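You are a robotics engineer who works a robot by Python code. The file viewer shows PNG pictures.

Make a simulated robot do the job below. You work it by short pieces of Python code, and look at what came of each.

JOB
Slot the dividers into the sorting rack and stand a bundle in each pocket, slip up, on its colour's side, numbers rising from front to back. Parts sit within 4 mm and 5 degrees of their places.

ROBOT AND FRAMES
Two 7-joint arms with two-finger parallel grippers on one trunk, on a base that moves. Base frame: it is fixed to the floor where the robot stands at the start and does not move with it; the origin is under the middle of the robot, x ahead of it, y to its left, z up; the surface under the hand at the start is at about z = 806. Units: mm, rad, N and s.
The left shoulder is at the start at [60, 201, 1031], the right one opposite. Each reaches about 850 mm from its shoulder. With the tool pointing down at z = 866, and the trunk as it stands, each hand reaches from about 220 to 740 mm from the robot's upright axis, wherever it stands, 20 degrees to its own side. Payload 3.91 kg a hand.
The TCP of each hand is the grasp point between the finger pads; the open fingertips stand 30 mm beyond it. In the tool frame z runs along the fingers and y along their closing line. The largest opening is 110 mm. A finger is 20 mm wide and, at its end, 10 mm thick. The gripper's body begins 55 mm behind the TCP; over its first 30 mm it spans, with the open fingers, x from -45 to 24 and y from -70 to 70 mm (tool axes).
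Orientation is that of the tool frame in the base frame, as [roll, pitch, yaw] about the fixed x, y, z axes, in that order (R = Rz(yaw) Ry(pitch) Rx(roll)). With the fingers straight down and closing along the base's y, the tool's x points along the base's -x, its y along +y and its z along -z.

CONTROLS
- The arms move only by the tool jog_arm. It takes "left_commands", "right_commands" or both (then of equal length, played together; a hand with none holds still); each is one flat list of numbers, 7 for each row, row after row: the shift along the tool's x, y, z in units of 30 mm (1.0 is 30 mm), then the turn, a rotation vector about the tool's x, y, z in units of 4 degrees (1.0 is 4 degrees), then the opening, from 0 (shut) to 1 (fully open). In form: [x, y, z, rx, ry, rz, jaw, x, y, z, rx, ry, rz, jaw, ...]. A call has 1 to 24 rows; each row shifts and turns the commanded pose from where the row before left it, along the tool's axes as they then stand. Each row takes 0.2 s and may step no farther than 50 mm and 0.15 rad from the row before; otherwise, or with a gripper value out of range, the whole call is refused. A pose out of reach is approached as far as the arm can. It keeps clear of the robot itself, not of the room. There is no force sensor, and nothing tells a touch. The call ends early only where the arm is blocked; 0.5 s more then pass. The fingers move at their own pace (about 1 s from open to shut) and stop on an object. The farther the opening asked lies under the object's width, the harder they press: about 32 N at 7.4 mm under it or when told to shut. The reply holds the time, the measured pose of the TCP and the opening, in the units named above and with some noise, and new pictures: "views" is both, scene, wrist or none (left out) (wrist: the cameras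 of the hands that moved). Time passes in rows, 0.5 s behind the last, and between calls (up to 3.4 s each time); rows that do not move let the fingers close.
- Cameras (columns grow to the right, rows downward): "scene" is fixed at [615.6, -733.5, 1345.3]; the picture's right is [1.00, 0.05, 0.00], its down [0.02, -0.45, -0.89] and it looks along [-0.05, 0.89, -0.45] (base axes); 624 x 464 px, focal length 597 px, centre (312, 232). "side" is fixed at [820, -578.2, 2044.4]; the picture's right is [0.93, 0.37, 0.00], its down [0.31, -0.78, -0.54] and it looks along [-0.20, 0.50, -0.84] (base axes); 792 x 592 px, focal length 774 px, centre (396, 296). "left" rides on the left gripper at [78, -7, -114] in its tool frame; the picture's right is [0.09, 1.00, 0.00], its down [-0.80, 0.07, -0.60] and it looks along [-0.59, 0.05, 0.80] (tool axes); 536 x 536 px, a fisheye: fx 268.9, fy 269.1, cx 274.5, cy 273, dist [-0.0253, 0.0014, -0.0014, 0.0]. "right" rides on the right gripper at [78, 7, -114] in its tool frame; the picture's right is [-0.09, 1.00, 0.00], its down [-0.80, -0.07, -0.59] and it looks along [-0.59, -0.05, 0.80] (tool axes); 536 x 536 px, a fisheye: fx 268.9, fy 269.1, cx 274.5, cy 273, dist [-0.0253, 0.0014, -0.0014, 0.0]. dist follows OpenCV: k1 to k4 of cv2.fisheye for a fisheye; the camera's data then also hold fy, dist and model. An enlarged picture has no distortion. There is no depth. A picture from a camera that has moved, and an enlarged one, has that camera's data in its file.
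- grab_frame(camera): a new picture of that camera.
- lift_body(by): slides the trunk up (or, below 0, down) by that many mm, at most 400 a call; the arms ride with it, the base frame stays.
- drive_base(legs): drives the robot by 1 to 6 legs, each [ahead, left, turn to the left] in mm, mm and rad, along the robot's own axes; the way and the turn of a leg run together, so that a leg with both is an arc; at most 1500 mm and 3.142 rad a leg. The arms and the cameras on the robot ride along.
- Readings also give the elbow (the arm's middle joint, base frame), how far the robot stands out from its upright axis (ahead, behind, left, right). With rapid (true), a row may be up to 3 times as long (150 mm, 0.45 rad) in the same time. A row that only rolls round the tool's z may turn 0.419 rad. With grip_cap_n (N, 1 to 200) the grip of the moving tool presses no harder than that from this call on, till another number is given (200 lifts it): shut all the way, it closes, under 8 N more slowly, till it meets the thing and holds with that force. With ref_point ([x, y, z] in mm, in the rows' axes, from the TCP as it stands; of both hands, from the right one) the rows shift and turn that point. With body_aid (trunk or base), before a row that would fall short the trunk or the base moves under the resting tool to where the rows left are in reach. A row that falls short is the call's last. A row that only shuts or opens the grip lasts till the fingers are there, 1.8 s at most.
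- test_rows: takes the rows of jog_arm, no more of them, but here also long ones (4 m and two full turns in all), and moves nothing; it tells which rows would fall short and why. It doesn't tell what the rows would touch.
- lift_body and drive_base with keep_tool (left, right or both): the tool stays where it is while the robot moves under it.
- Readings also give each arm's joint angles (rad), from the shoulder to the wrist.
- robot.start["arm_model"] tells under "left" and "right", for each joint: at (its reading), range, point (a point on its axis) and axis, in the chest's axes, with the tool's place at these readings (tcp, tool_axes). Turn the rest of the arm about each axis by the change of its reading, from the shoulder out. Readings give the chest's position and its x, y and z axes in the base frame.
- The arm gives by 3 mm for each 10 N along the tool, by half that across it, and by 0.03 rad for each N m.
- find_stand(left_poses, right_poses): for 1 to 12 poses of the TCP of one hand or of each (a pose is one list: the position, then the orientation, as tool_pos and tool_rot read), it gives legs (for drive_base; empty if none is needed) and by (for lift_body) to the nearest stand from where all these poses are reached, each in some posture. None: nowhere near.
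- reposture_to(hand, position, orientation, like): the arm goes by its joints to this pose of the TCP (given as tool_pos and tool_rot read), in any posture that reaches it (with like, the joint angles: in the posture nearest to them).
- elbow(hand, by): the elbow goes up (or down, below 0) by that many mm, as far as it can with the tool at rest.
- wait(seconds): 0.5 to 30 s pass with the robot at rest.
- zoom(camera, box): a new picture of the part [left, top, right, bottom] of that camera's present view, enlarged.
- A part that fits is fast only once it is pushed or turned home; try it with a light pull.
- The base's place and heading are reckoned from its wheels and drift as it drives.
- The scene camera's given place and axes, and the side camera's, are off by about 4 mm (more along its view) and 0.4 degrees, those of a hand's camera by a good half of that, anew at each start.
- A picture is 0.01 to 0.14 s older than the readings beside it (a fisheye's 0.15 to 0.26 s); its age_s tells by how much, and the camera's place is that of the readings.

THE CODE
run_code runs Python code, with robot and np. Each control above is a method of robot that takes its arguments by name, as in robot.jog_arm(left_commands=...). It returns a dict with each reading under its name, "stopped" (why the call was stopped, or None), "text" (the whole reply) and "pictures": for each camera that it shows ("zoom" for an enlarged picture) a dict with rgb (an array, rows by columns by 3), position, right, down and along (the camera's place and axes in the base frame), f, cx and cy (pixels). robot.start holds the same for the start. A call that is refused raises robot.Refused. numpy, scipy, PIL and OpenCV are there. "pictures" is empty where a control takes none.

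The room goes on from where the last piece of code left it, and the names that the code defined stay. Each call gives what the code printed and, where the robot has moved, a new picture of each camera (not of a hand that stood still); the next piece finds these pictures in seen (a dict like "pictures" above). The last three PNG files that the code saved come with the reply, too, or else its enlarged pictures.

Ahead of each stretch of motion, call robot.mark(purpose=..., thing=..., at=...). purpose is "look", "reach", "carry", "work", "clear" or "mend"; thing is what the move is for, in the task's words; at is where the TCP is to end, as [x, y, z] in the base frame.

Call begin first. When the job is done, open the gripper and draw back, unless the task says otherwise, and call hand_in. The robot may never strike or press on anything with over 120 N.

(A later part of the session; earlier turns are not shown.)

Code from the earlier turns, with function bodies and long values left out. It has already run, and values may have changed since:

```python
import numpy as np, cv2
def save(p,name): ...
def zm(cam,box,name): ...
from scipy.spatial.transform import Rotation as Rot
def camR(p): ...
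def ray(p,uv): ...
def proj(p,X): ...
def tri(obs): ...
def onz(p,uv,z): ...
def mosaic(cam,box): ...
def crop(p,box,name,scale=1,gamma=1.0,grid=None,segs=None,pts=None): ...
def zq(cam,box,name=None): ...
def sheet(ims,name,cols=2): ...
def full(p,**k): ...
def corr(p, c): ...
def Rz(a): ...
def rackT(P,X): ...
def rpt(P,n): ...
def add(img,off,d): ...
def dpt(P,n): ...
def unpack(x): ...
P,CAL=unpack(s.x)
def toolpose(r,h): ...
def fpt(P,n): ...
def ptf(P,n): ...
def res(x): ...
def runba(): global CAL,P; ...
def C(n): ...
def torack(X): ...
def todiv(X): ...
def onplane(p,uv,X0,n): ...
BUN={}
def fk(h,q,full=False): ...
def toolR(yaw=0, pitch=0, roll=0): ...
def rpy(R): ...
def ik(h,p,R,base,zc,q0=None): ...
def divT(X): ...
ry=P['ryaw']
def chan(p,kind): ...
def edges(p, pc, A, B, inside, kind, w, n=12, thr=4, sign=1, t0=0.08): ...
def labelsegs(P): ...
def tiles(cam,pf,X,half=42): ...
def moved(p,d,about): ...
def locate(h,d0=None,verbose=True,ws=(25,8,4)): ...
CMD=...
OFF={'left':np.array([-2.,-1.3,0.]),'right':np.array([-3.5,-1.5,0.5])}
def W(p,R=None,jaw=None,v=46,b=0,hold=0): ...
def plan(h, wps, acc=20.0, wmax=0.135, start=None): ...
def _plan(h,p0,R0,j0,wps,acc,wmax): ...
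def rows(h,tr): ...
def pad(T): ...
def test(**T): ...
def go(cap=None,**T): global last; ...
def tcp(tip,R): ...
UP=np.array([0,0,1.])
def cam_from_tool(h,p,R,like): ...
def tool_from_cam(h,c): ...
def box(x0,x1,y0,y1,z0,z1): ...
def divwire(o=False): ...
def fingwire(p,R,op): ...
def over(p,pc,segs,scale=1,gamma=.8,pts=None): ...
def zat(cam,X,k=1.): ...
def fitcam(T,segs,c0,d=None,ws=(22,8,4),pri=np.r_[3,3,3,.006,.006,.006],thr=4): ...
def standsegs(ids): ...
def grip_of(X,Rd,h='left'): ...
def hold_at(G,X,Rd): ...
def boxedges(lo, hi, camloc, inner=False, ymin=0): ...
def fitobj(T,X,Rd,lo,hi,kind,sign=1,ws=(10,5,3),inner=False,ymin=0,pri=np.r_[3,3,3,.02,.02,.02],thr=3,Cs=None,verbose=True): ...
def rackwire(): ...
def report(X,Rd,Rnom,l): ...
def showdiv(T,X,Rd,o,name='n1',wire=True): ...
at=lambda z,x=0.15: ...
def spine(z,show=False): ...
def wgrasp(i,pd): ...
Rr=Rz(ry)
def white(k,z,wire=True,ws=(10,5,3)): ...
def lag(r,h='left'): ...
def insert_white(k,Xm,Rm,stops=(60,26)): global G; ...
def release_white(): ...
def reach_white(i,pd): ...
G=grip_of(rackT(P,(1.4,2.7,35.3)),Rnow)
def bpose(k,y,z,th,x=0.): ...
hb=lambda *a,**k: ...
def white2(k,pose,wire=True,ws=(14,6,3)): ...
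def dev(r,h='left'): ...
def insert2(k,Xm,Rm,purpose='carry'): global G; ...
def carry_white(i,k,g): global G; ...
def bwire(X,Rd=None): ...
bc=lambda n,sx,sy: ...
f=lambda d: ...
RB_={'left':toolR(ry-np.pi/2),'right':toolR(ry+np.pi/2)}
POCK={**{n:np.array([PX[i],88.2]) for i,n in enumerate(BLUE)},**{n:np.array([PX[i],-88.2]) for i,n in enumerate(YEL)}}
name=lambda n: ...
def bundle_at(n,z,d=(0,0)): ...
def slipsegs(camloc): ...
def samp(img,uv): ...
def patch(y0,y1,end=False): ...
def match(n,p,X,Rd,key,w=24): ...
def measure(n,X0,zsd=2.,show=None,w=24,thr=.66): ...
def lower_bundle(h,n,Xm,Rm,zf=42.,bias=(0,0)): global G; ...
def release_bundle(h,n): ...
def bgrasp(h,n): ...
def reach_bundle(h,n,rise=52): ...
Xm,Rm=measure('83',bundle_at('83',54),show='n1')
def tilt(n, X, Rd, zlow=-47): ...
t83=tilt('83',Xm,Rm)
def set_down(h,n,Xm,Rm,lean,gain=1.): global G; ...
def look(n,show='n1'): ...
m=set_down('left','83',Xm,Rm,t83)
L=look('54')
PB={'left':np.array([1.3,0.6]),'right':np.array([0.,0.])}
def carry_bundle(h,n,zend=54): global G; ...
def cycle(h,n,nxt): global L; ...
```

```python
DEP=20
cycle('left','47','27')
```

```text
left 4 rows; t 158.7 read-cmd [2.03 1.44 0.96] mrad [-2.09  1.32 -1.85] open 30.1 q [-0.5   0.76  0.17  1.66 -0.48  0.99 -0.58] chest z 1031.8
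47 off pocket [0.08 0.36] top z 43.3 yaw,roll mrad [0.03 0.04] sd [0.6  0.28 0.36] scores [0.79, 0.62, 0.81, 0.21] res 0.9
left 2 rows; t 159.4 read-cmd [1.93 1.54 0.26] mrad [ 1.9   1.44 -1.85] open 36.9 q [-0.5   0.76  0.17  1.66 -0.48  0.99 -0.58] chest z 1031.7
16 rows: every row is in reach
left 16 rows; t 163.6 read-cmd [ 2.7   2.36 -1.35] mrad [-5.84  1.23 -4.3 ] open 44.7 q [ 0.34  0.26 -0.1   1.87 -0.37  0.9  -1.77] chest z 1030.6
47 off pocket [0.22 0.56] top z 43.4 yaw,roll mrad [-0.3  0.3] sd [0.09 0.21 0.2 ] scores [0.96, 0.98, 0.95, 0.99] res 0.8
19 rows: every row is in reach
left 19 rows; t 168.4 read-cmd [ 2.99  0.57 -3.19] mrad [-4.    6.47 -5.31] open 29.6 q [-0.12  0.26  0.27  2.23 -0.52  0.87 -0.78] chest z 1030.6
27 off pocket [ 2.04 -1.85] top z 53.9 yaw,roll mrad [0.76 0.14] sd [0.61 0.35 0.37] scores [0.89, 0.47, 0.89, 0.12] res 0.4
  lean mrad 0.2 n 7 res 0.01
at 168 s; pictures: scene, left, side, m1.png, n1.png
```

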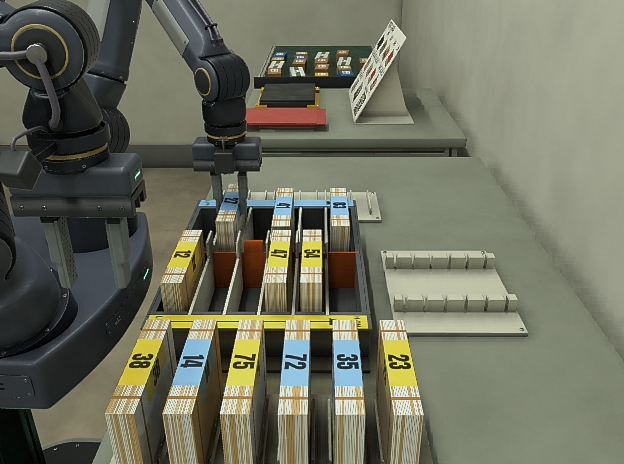

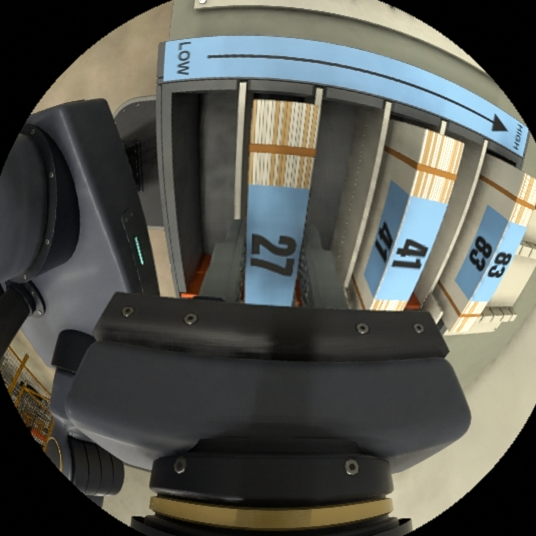

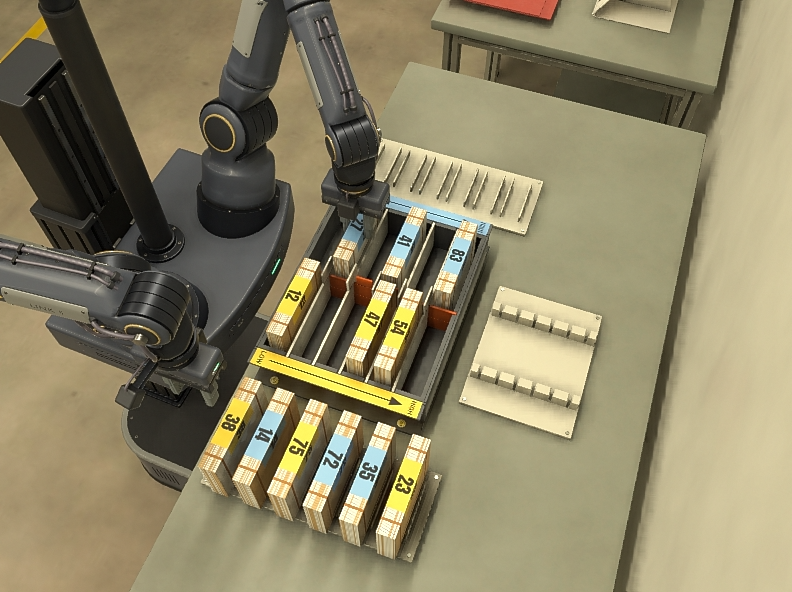

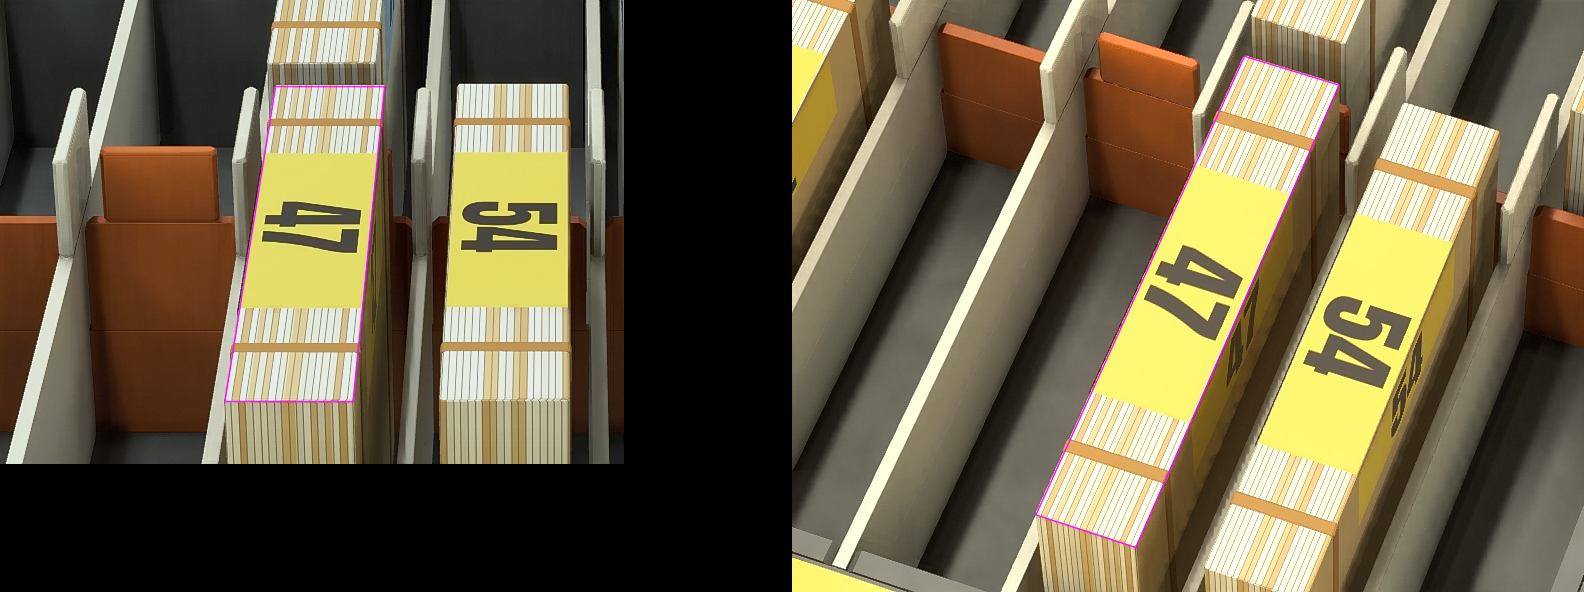

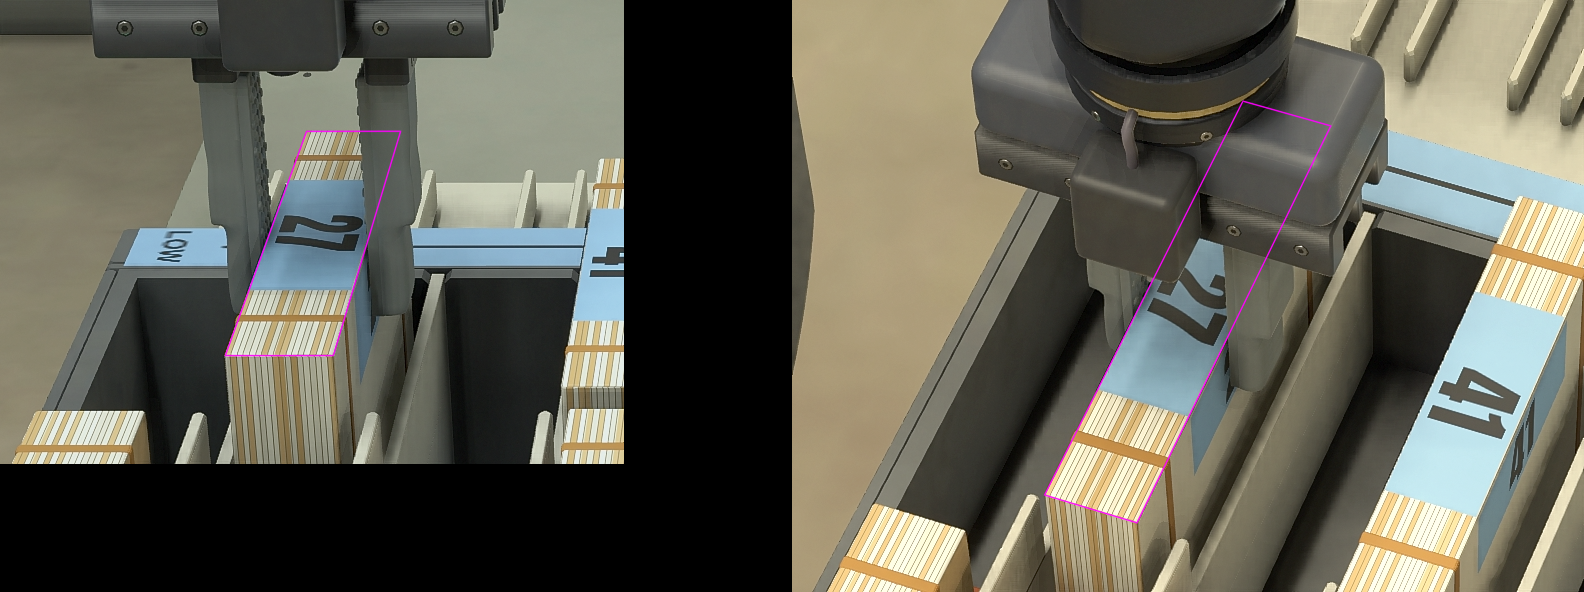

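```python
cycle('left','27',None)
p0=CMD['left'][0]+OFF['left']; parkL=np.array([420,490,1040.])
tl=plan('left',[W(p0+60*UP,b=28,v=30),W(parkL,jaw=110)]); test(left=tl)
robot.mark(purpose='clear',thing=name('27'),at=parkL.tolist())
r=go(left=tl)
measure('27',bundle_at('27',43.5),show='m1')
reach_bundle('right','38',rise=0)
pf=robot.grab_frame(camera='right')['pictures']['right']; pf['cam']='right'
A=[zq('right',[200,150,350,300])]+[zat(c,CMD['right'][0]-20*UP) for c in('scene','side')]
sheet([full(p) for p in A],'n1',3)
```

```text
left 4 rows; t 169.6 read-cmd [2.37 0.04 0.81] mrad [-3.8   4.53 -4.55] open 29.6 q [-0.11  0.27  0.26  2.25 -0.54  0.83 -0.77] chest z 1031.3
27 off pocket [-0.    0.49] top z 43.7 yaw,roll mrad [-0.   -0.05] sd [0.61 0.35 0.38] scores [0.9, 0.45, 0.91, 0.13] res 0.1
left 2 rows; t 170.8 read-cmd [ 1.87  1.34 -2.79] mrad [-3.8   4.53 -4.55] open 36.6 q [-0.11  0.27  0.26  2.25 -0.55  0.83 -0.77] chest z 1031.2
11 rows: every row is in reach
left 11 rows; t 173.4 read-cmd [ 3.   1.7 -2. ] mrad [-1.81  4.59 -2.55] open 107.8 q [ 0.3  -0.07 -0.19  1.84 -0.34  1.22 -1.93] chest z 1031.8
27 off pocket [0.12 0.64] top z 43.7 yaw,roll mrad [-0.15  0.1 ] sd [0.11 0.27 0.22] scores [0.99, 0.99, 1.0, 1.0] res 0.2
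6 rows: every row is in reach
right 6 rows; t 175.6 read-cmd [ 3.87  2.16 -0.54] mrad [ 1.05 -1.56 -3.71] open 43.9 q [-0.41  0.03 -0.62  2.29 -0.46  0.8  -1.49] chest z 1031.8
at 176 s; pictures: scene, right, left, side, m1.png
```

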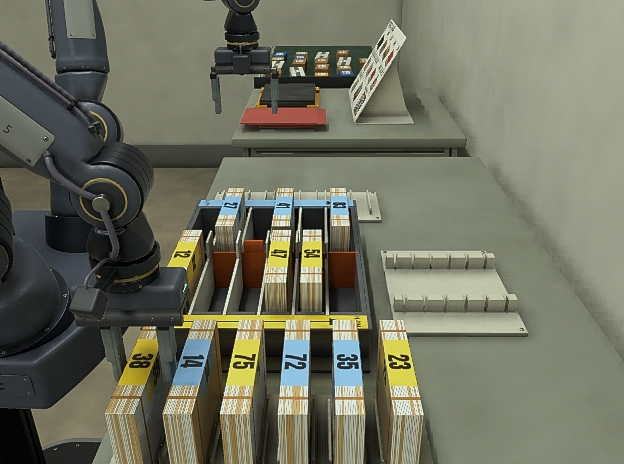

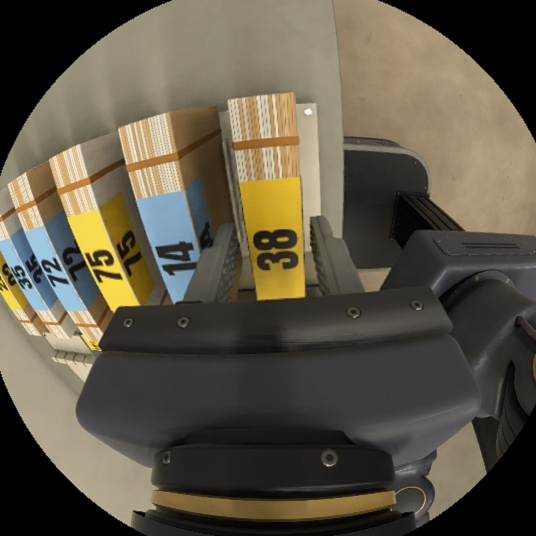

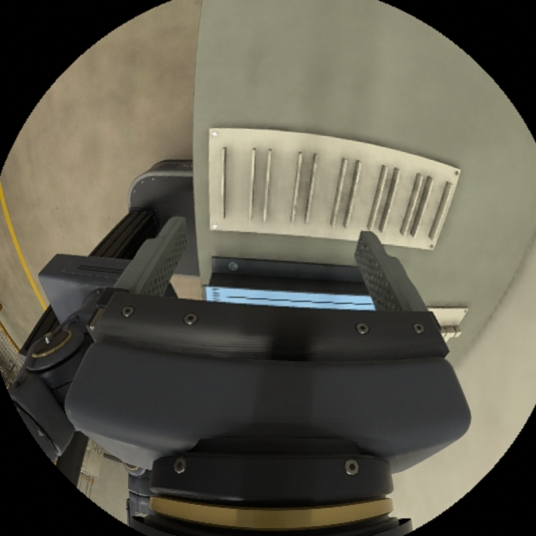

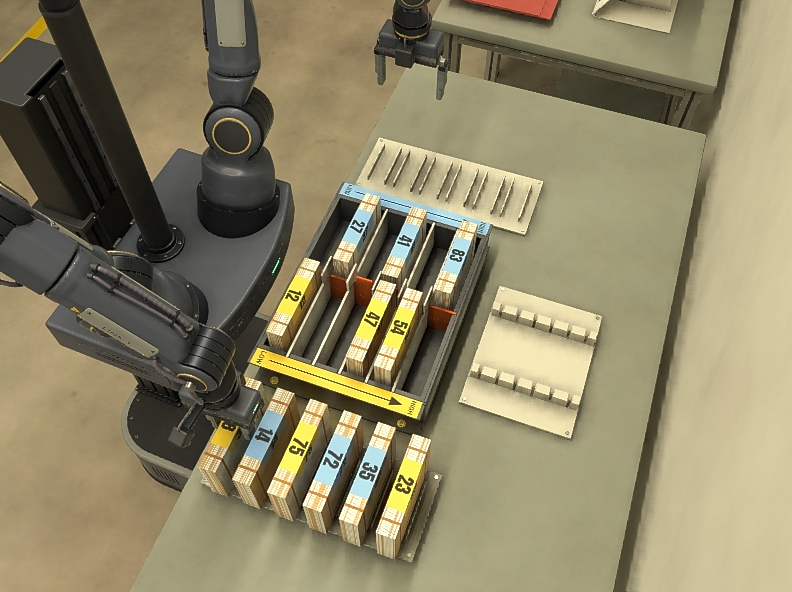

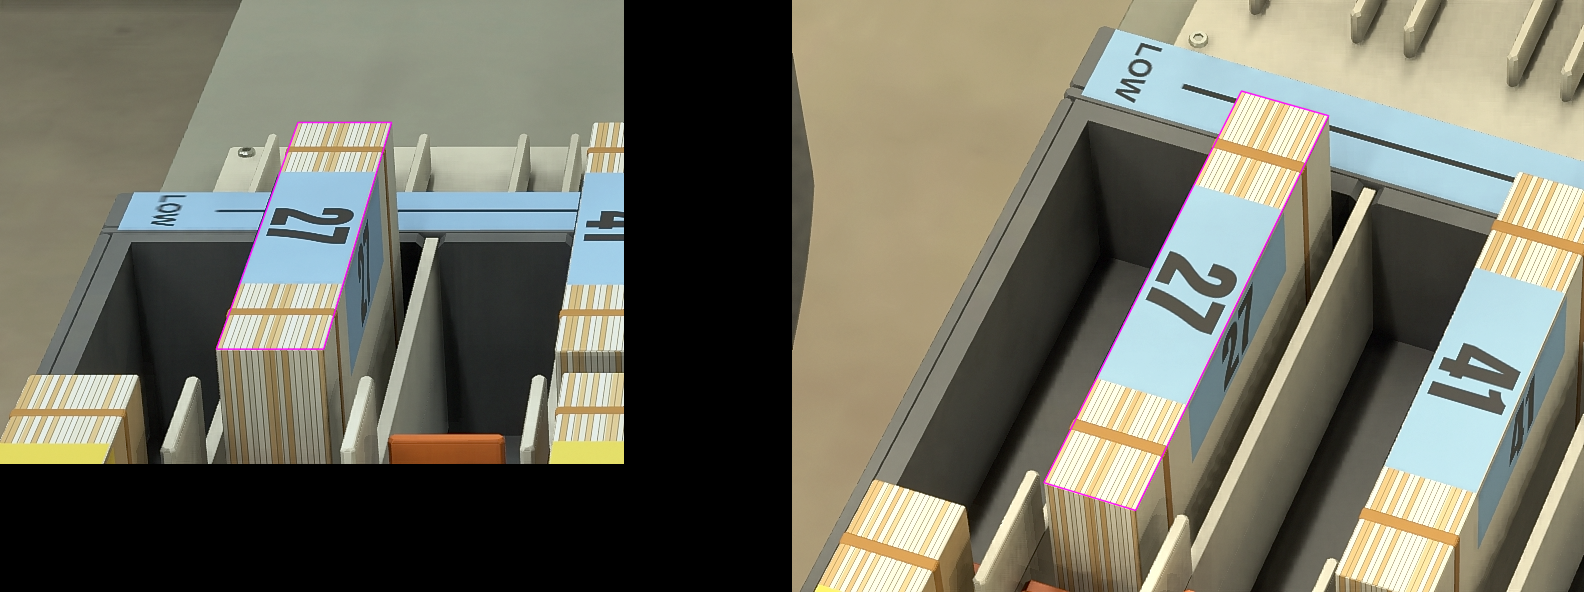

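```python
PB['right']=np.array([-0.5,0.])
carry_bundle('right','38'); L=look('38')
```

```text
19 rows: every row is in reach
right 19 rows; t 180.9 read-cmd [3.58 1.37 0.71] mrad [-1.02  0.56 -3.71] open 29.3 q [-0.71  0.54 -0.18  1.93 -0.27  0.89 -0.88] chest z 1029.7
38 off pocket [ 2.05 -0.25] top z 56.0 yaw,roll mrad [ 0.76 -0.36] sd [0.6  0.28 0.35] scores [0.89, 0.37, 0.87, 0.24] res 0.1
  lean mrad 7.4 n 7 res 0.00
at 181 s; pictures: scene, right, side, n1.png
```

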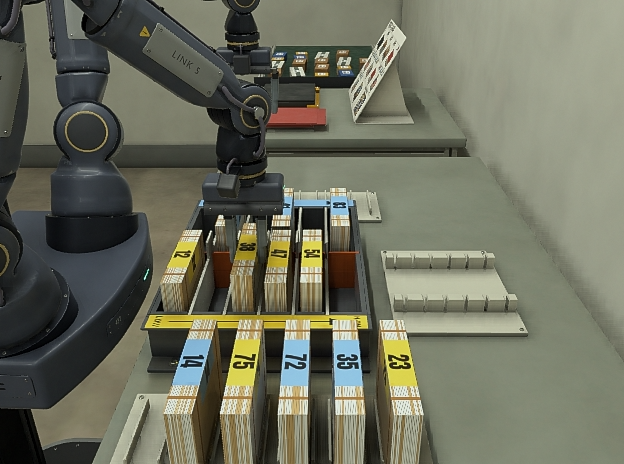

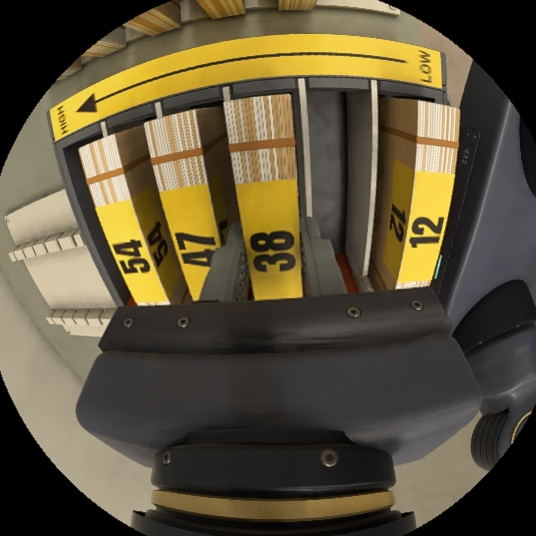

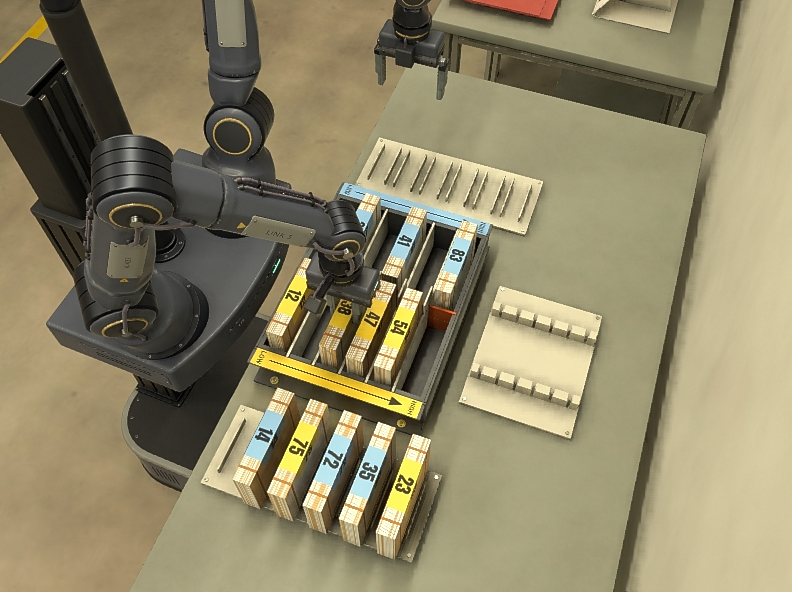

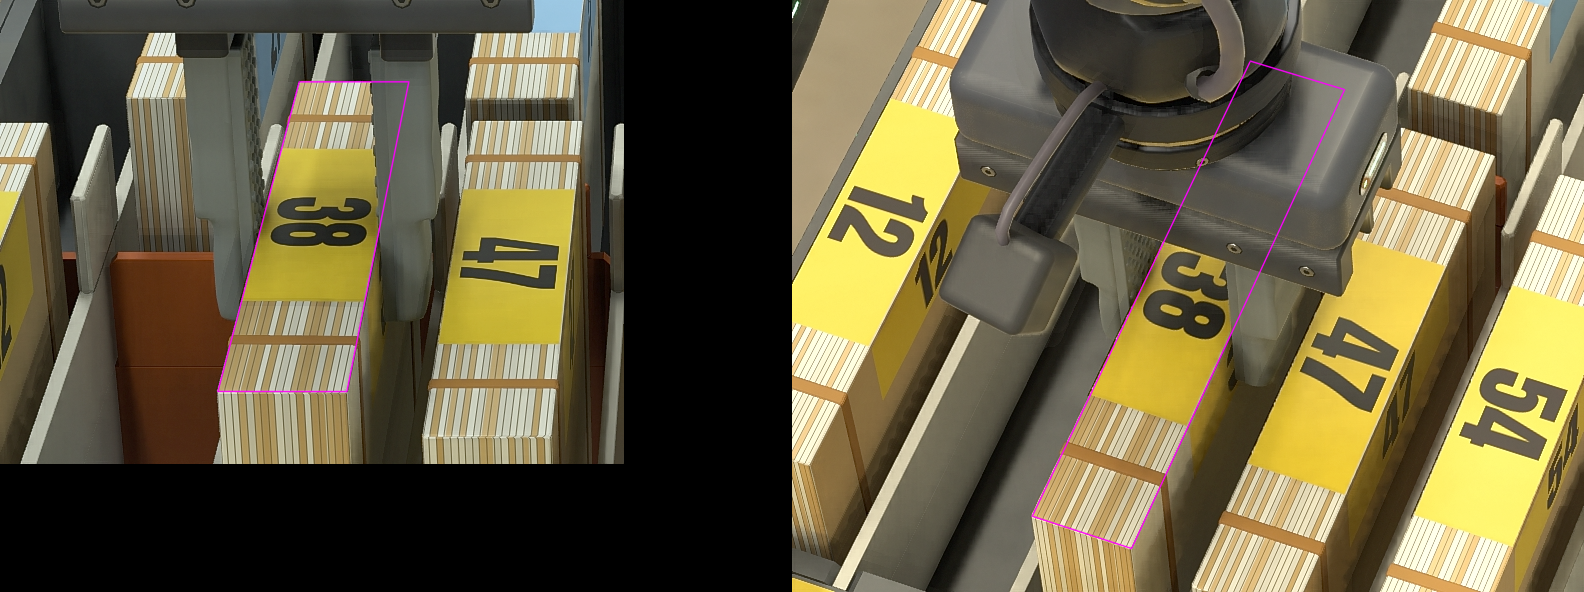

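```python
cycle('right','38',None)
OFF['right']=np.array([1.4,0,0.]); PB['right']=np.array([0.,0.]); RB_['right']=Rot.from_rotvec([0,-.004,0]).as_matrix()@toolR(ry+np.pi/2)
reach_bundle('right','14'); measure('38',bundle_at('38',43.5),show='m1')
carry_bundle('right','14'); L=look('14')
```

```text
right 4 rows; t 181.8 read-cmd [4.39 2.53 1.76] mrad [-2.36 -0.29 -0.94] open 29.3 q [-0.7   0.56 -0.19  1.95 -0.28  0.84 -0.87] chest z 1029.8
38 off pocket [ 0.91 -0.21] top z 45.3 yaw,roll mrad [ 0.34 -0.43] sd [0.6  0.28 0.36] scores [0.86, 0.37, 0.84, 0.24] res 1.1
Traceback (most recent call last):
  File "code58", line 2, in <module>
    cycle('right','38',None)
    ~~~~~^^^^^^^^^^^^^^^^^^^
  File "code53", line 16, in cycle
    assert np.abs(torack(m[0])[:2]-POCK[n]).max()<2.2 and torack(m[0])[2]<45.2
           ^^^^^^^^^^^^^^^^^^^^^^^^^^^^^^^^^^^^^^^^^^^^^^^^^^^^^^^^^^^^^^^^^^^
AssertionError
at 182 s; pictures: scene, right, side, 400_zoom.png, 401_zoom.png
```

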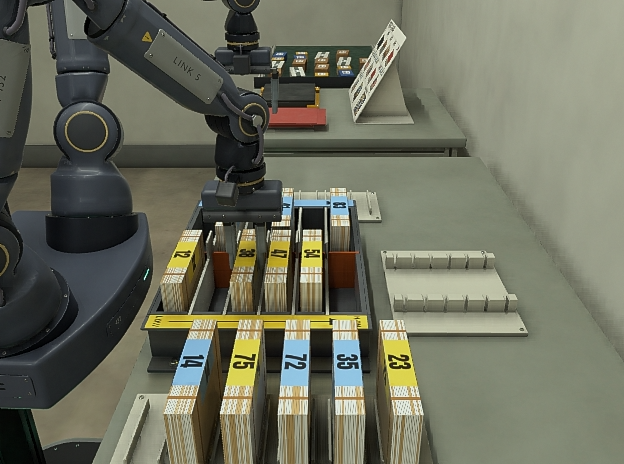

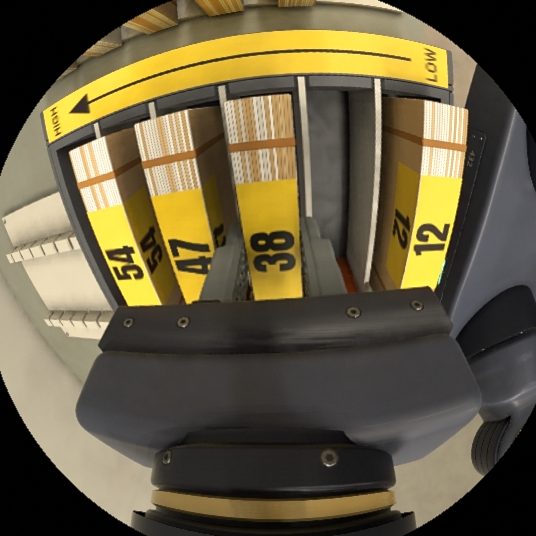

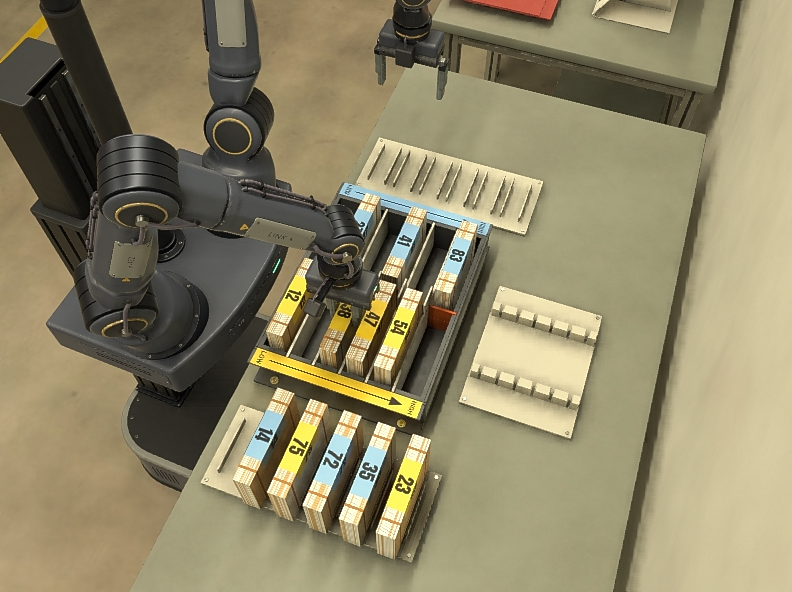

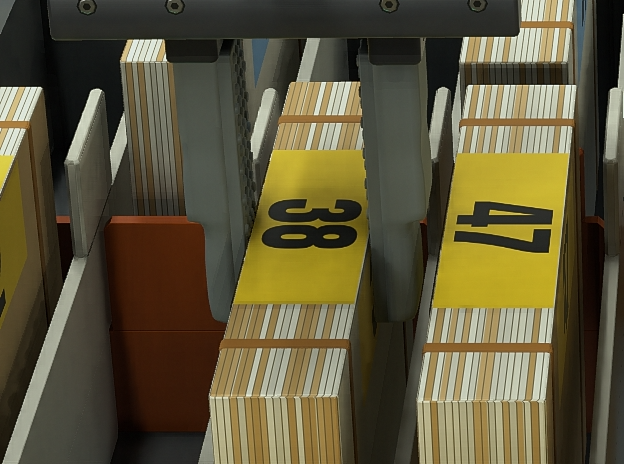

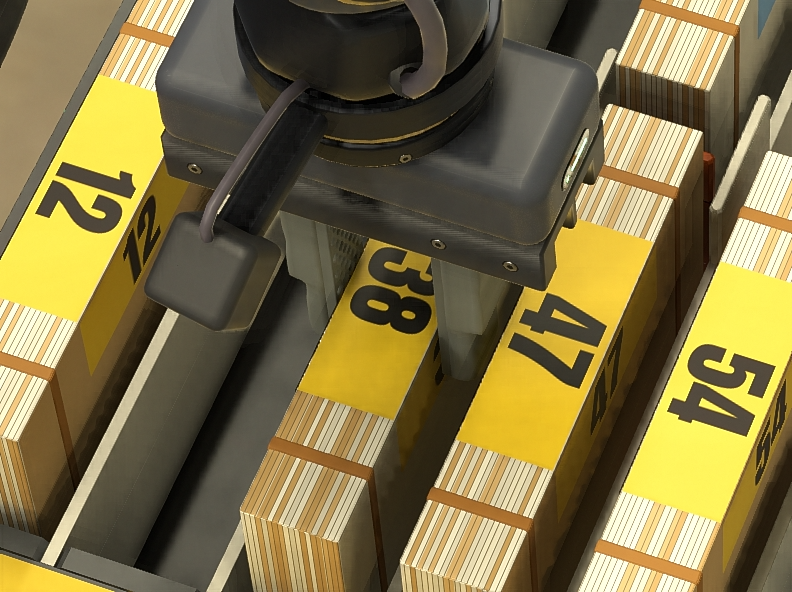

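```python
p0=CMD['right'][0]+OFF['right']
robot.mark(purpose='carry',thing=name('38'),at=(p0-2.5*UP).tolist())
r=go(right=plan('right',[W(p0-2.8*UP,v=4)],acc=8))
m=measure('38',bundle_at('38',43.5))
assert np.abs(torack(m[0])[:2]-POCK['38']).max()<2.2 and torack(m[0])[2]<44.6
def set_down(h,n,Xm,Rm,lean,gain=0.8):
    global G
    Rl=Rm@Rot.from_rotvec([0,lean,0]).as_matrix()
    G=(Rl.T@(CMD[h][0]+OFF[h]-Xm),Rl.T@CMD[h][1]); d=(1-gain)*(torack(Xm)[:2]-POCK[n])
    at=lambda z:hold_at(G,bundle_at(n,z,d),Rr)
    robot.mark(purpose='carry',thing=name(n),at=at(43.3)[0].tolist())
    r=go(**{h:plan(h,[W(*at(47),v=6),W(*at(40.8),v=4)],acc=8)})
    return measure(n,bundle_at(n,43.5))
release_bundle('right','38')
OFF['right']=np.array([1.4,0,0.]); PB['right']=np.array([0.,0.]); RB_['right']=Rot.from_rotvec([0,-.004,0]).as_matrix()@toolR(ry+np.pi/2)
reach_bundle('right','14'); measure('38',bundle_at('38',43.5),show='m1')
carry_bundle('right','14'); L=look('14')
```

```text
right 2 rows; t 182.4 read-cmd [4.29 2.63 4.56] mrad [-2.3  -2.28 -0.94] open 29.3 q [-0.7   0.56 -0.19  1.95 -0.28  0.84 -0.86] chest z 1029.9
38 off pocket [ 0.89 -0.04] top z 43.7 yaw,roll mrad [ 0.33 -0.05] sd [0.6  0.28 0.36] scores [0.87, 0.36, 0.84, 0.23] res 0.1
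right 2 rows; t 183.2 read-cmd [3.59 2.93 0.56] mrad [-4.36 -0.35 -0.94] open 36.0 q [-0.71  0.56 -0.19  1.96 -0.28  0.83 -0.86] chest z 1029.6
12 rows: every row is in reach
right 12 rows; t 186.0 read-cmd [4.21 0.79 1.84] mrad [-1.69 -5.65 -1.7 ] open 43.6 q [-0.23  0.17 -0.43  2.13 -0.38  0.81 -1.54] chest z 1030.0
38 off pocket [0.92 0.02] top z 43.8 yaw,roll mrad [ 0.77 -0.62] sd [0.09 0.21 0.2 ] scores [0.67, 0.97, 0.96, 0.96] res 0.3
23 rows: every row is in reach
right 23 rows; t 191.7 read-cmd [ 5.48  1.78 -1.99] mrad [-1.82 -1.65  0.3 ] open 29.6 q [-1.01  0.76  0.04  1.77 -0.26  0.93 -0.37] chest z 1031.0
14 off pocket [2.05 0.33] top z 52.4 yaw,roll mrad [0.76 0.51] sd [0.61 0.35 0.38] scores [0.9, 0.41, 0.9, 0.13] res 1.3
  no tilt
at 192 s; pictures: scene, right, side, m1.png, n1.png
```

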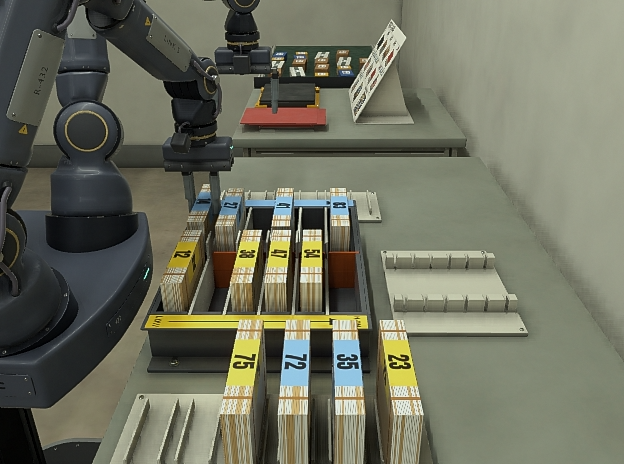

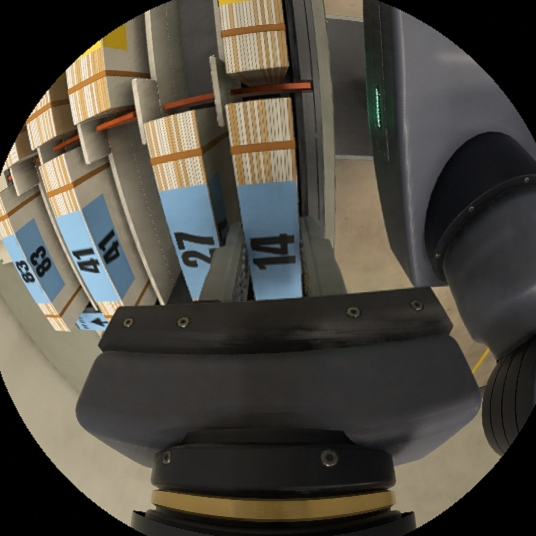

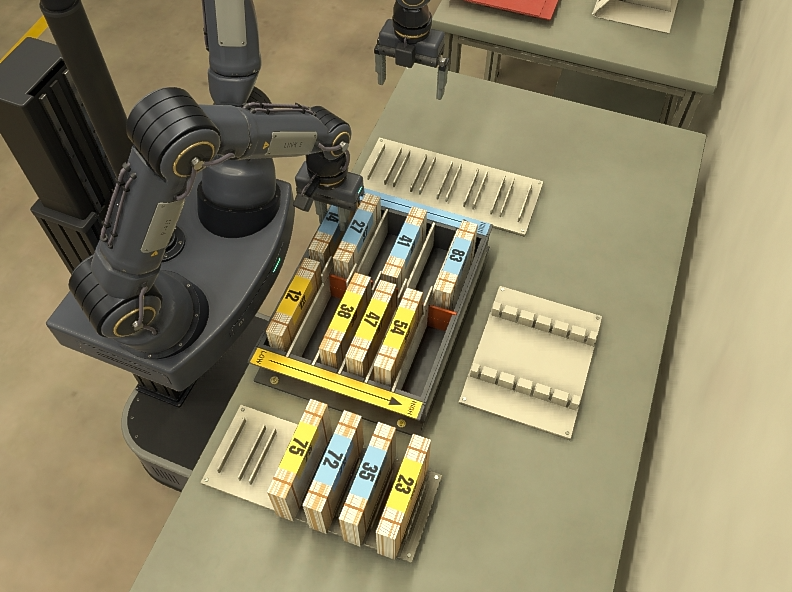

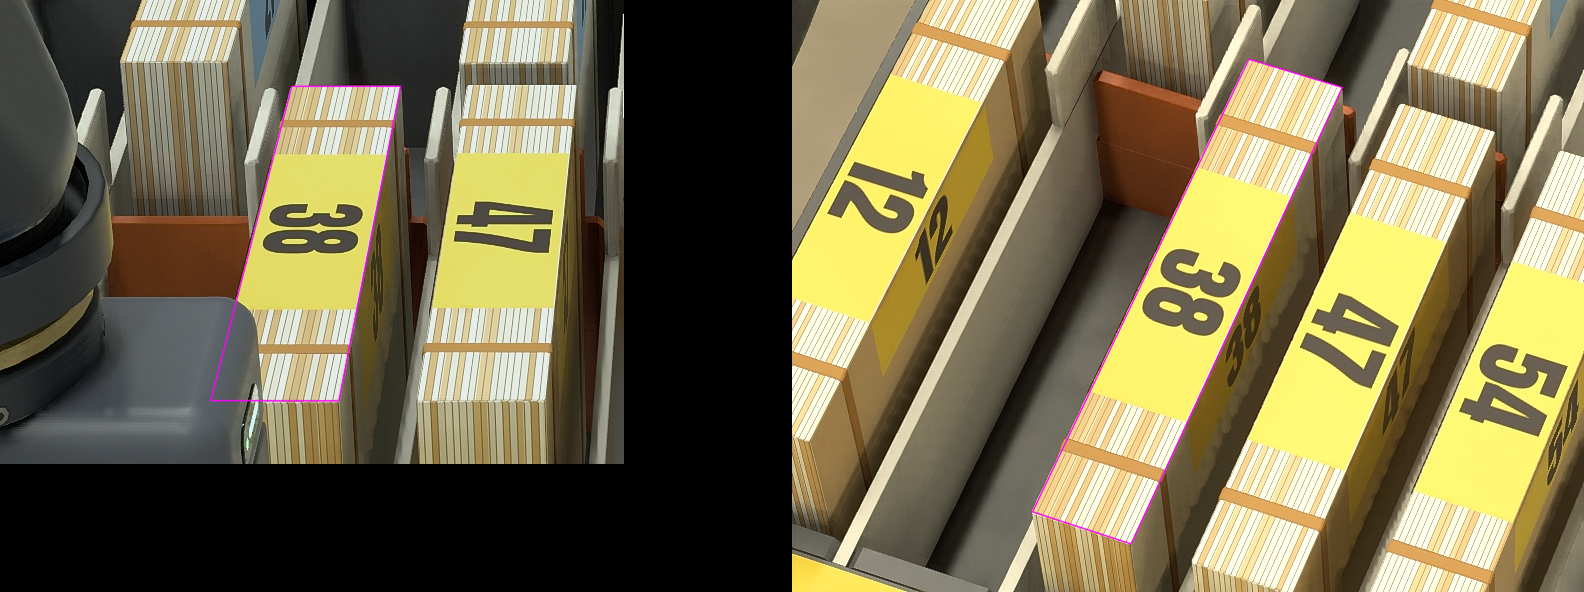

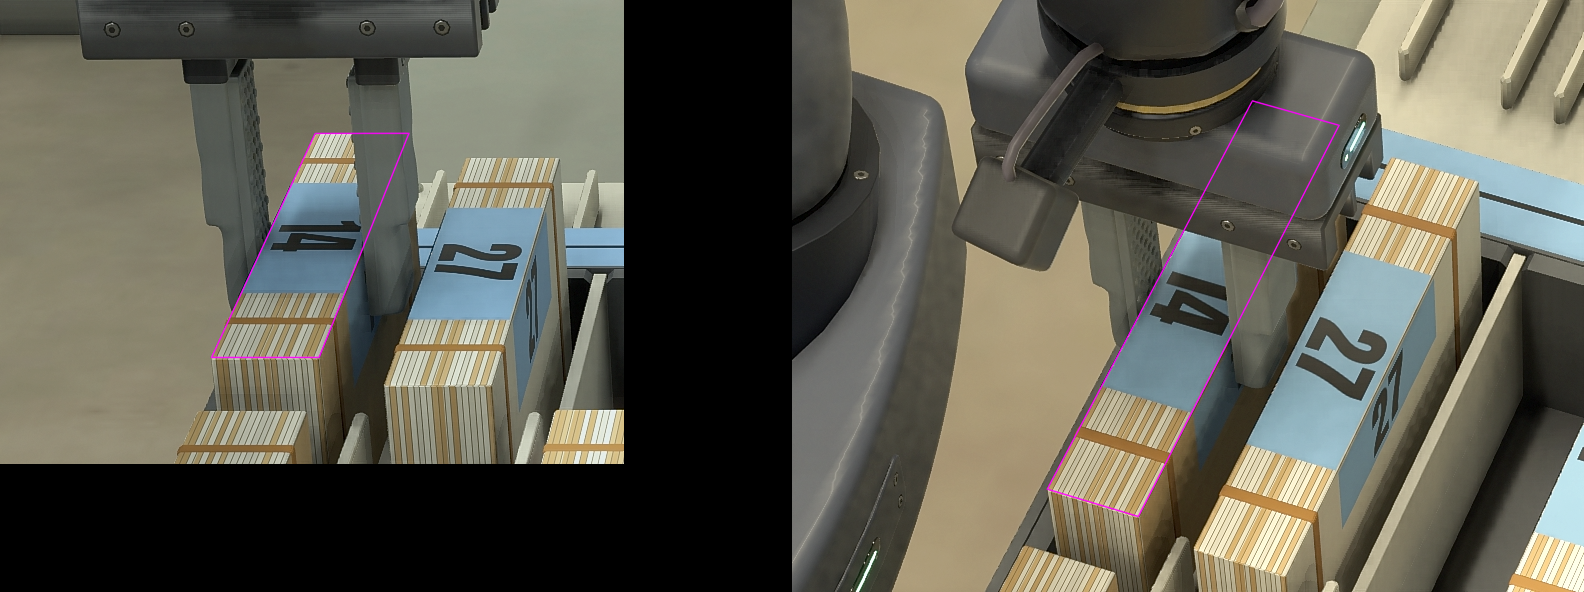

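```python
L=(L[0],L[1],0.004)
cycle('right','14',None)
OFF['right']=np.array([2.2,0,0.])
reach_bundle('right','75'); measure('14',bundle_at('14',43.5),show='m1')
carry_bundle('right','75'); L=look('75')
```

```text
right 4 rows; t 192.7 read-cmd [3.06 2.29 1.97] mrad [-2.37  0.33  1.06] open 29.6 q [-1.01  0.78  0.04  1.78 -0.27  0.91 -0.36] chest z 1031.2
14 off pocket [-0.82  1.79] top z 43.9 yaw,roll mrad [-0.3 -0.1] sd [0.61 0.35 0.38] scores [0.91, 0.41, 0.9, 0.12] res 0.6
right 2 rows; t 193.7 read-cmd [ 3.26  2.79 -1.83] mrad [-2.21 -4.67  1.07] open 36.7 q [-1.02  0.78  0.04  1.79 -0.27  0.89 -0.35] chest z 1031.0
16 rows: every row is in reach
right 16 rows; t 197.8 read-cmd [2.68 3.08 0.04] mrad [-2.73 -4.68 -4.7 ] open 44.4 q [-0.14  0.32 -0.32  1.94 -0.33  0.86 -1.55] chest z 1029.7
14 off pocket [-0.87  2.04] top z 43.8 yaw,roll mrad [ 1.69 -1.1 ] sd [0.63 1.18 1.65] scores [0.51, 0.17, 0.89, 0.98] res 0.2
19 rows: every row is in reach
right 19 rows; t 202.7 read-cmd [4.48 2.36 1.21] mrad [-2.79 -2.68 -6.7 ] open 29.4 q [-0.49  0.81 -0.12  1.4  -0.28  1.08 -1.05] chest z 1031.4
75 off pocket [-0.4  -0.13] top z 54.7 yaw,roll mrad [-0.05 -1.25] sd [0.1  0.27 0.21] scores [0.85, 0.86, 0.81, 0.19] res 0.5
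  lean mrad -3.0 n 7 res 0.01
at 203 s; pictures: scene, right, side, m1.png, n1.png
```

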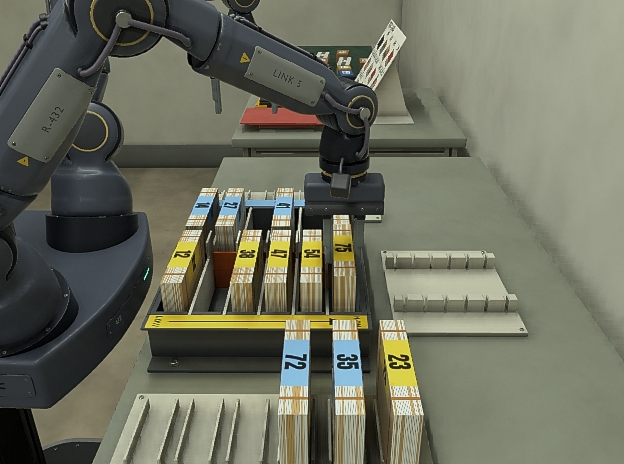

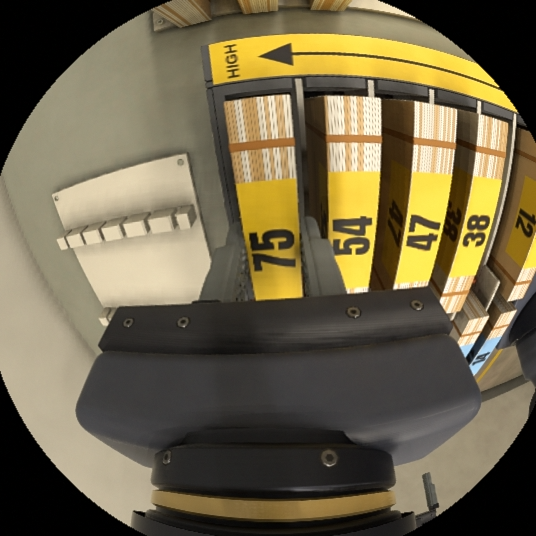

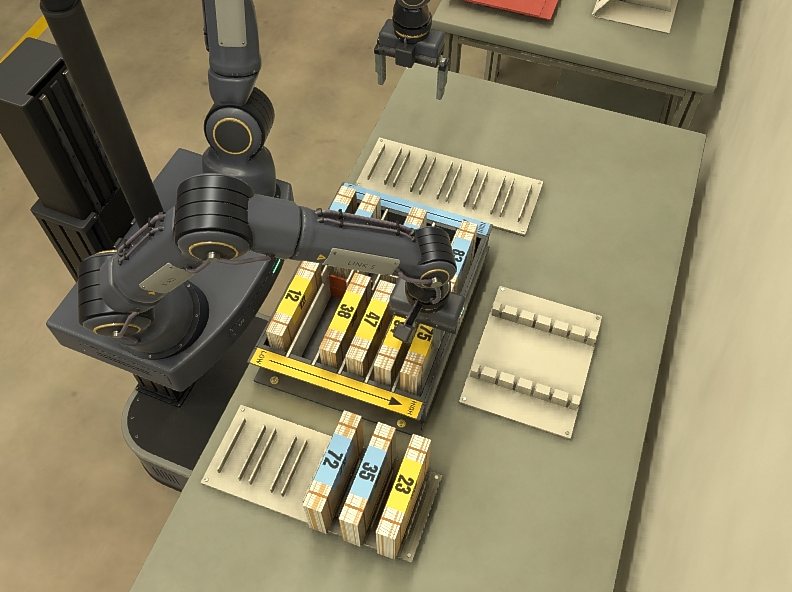

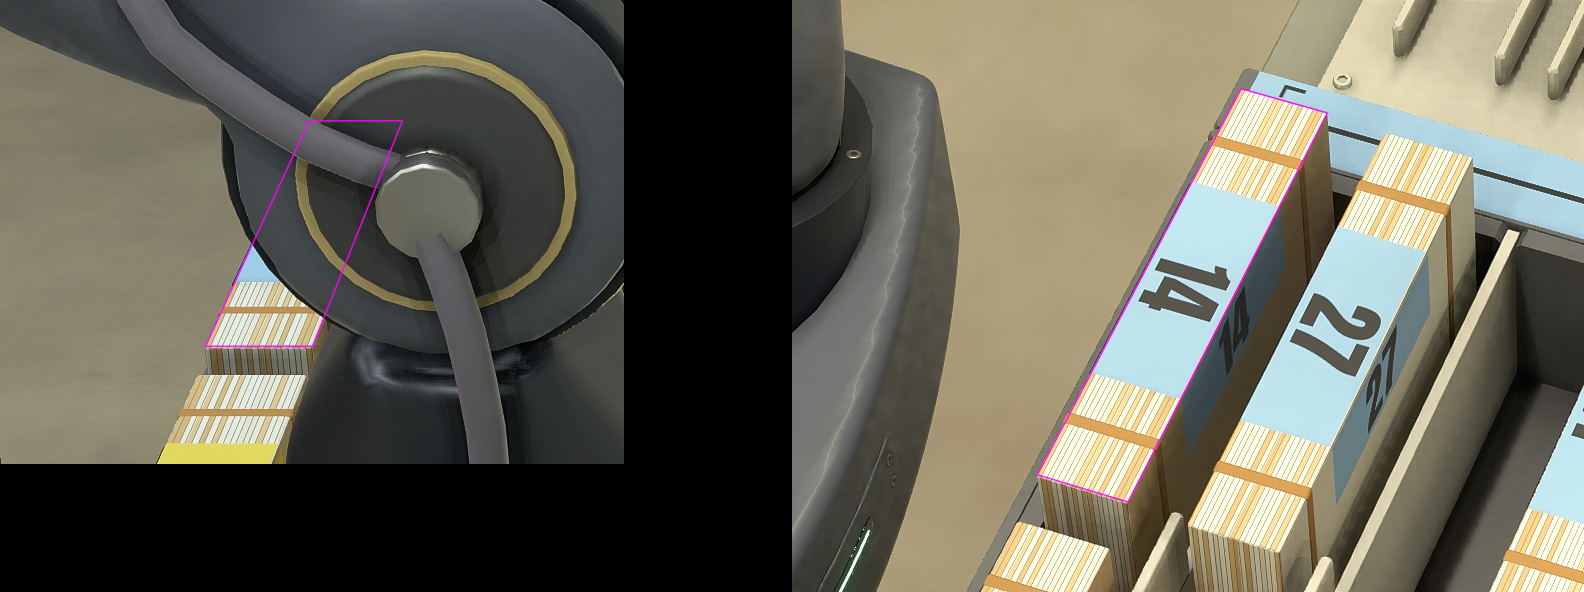

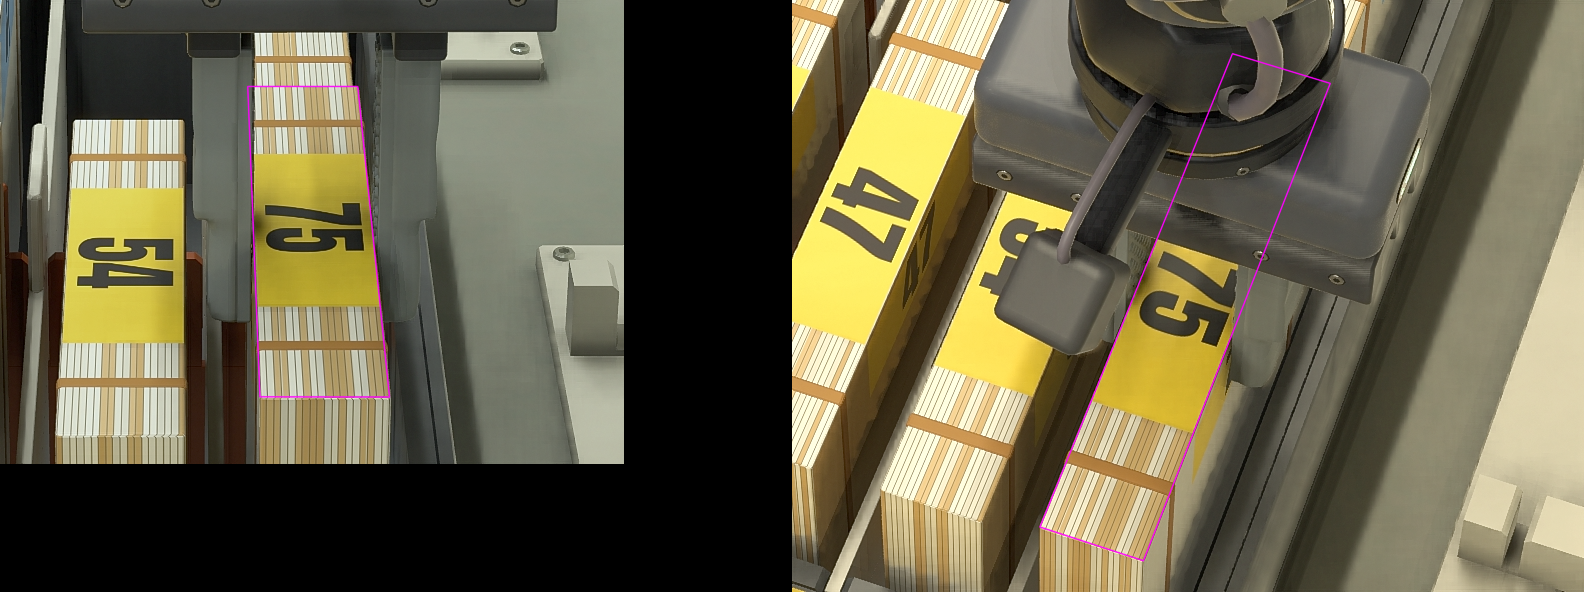

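```python
PB['right']=np.array([-1.0,-0.3])
cycle('right','75','35')
```

```text
right 4 rows; t 203.7 read-cmd [3.53 2.66 3.47] mrad [-3.96 -5.69 -6.75] open 29.4 q [-0.48  0.83 -0.12  1.41 -0.28  1.06 -1.05] chest z 1031.6
75 off pocket [ 0.01 -0.32] top z 44.0 yaw,roll mrad [-0.65 -0.34] sd [0.1  0.27 0.21] scores [0.85, 0.87, 0.81, 0.2] res 0.4
right 2 rows; t 204.7 read-cmd [2.63 1.56 0.17] mrad [-6.02 -3.75 -6.75] open 36.5 q [-0.48  0.83 -0.12  1.41 -0.28  1.05 -1.05] chest z 1031.4
12 rows: every row is in reach
right 12 rows; t 207.5 read-cmd [2.19 1.36 1.01] mrad [-0.85 -0.62 -6.7 ] open 43.1 q [-0.04  0.59 -0.2   1.5  -0.28  1.03 -1.57] chest z 1030.2
75 off pocket [0.4  0.13] top z 43.5 yaw,roll mrad [-0.15  0.03] sd [0.28 0.92 1.66] scores [0.13, 0.14, 0.99, 1.0] res 0.0
23 rows: every row is in reach
right 23 rows; t 212.9 read-cmd [3.93 0.98 0.01] mrad [-2.7  -5.68 -4.7 ] open 29.9 q [-0.87  0.87  0.01  1.53 -0.28  1.03 -0.55] chest z 1029.3
35 off pocket [-1.19 -0.56] top z 53.3 yaw,roll mrad [ 2.01 -0.4 ] sd [0.12 0.34 0.23] scores [0.9, 0.66, 0.89, 0.13] res 1.6
  no tilt
at 213 s; pictures: scene, right, side, m1.png, n1.png
```

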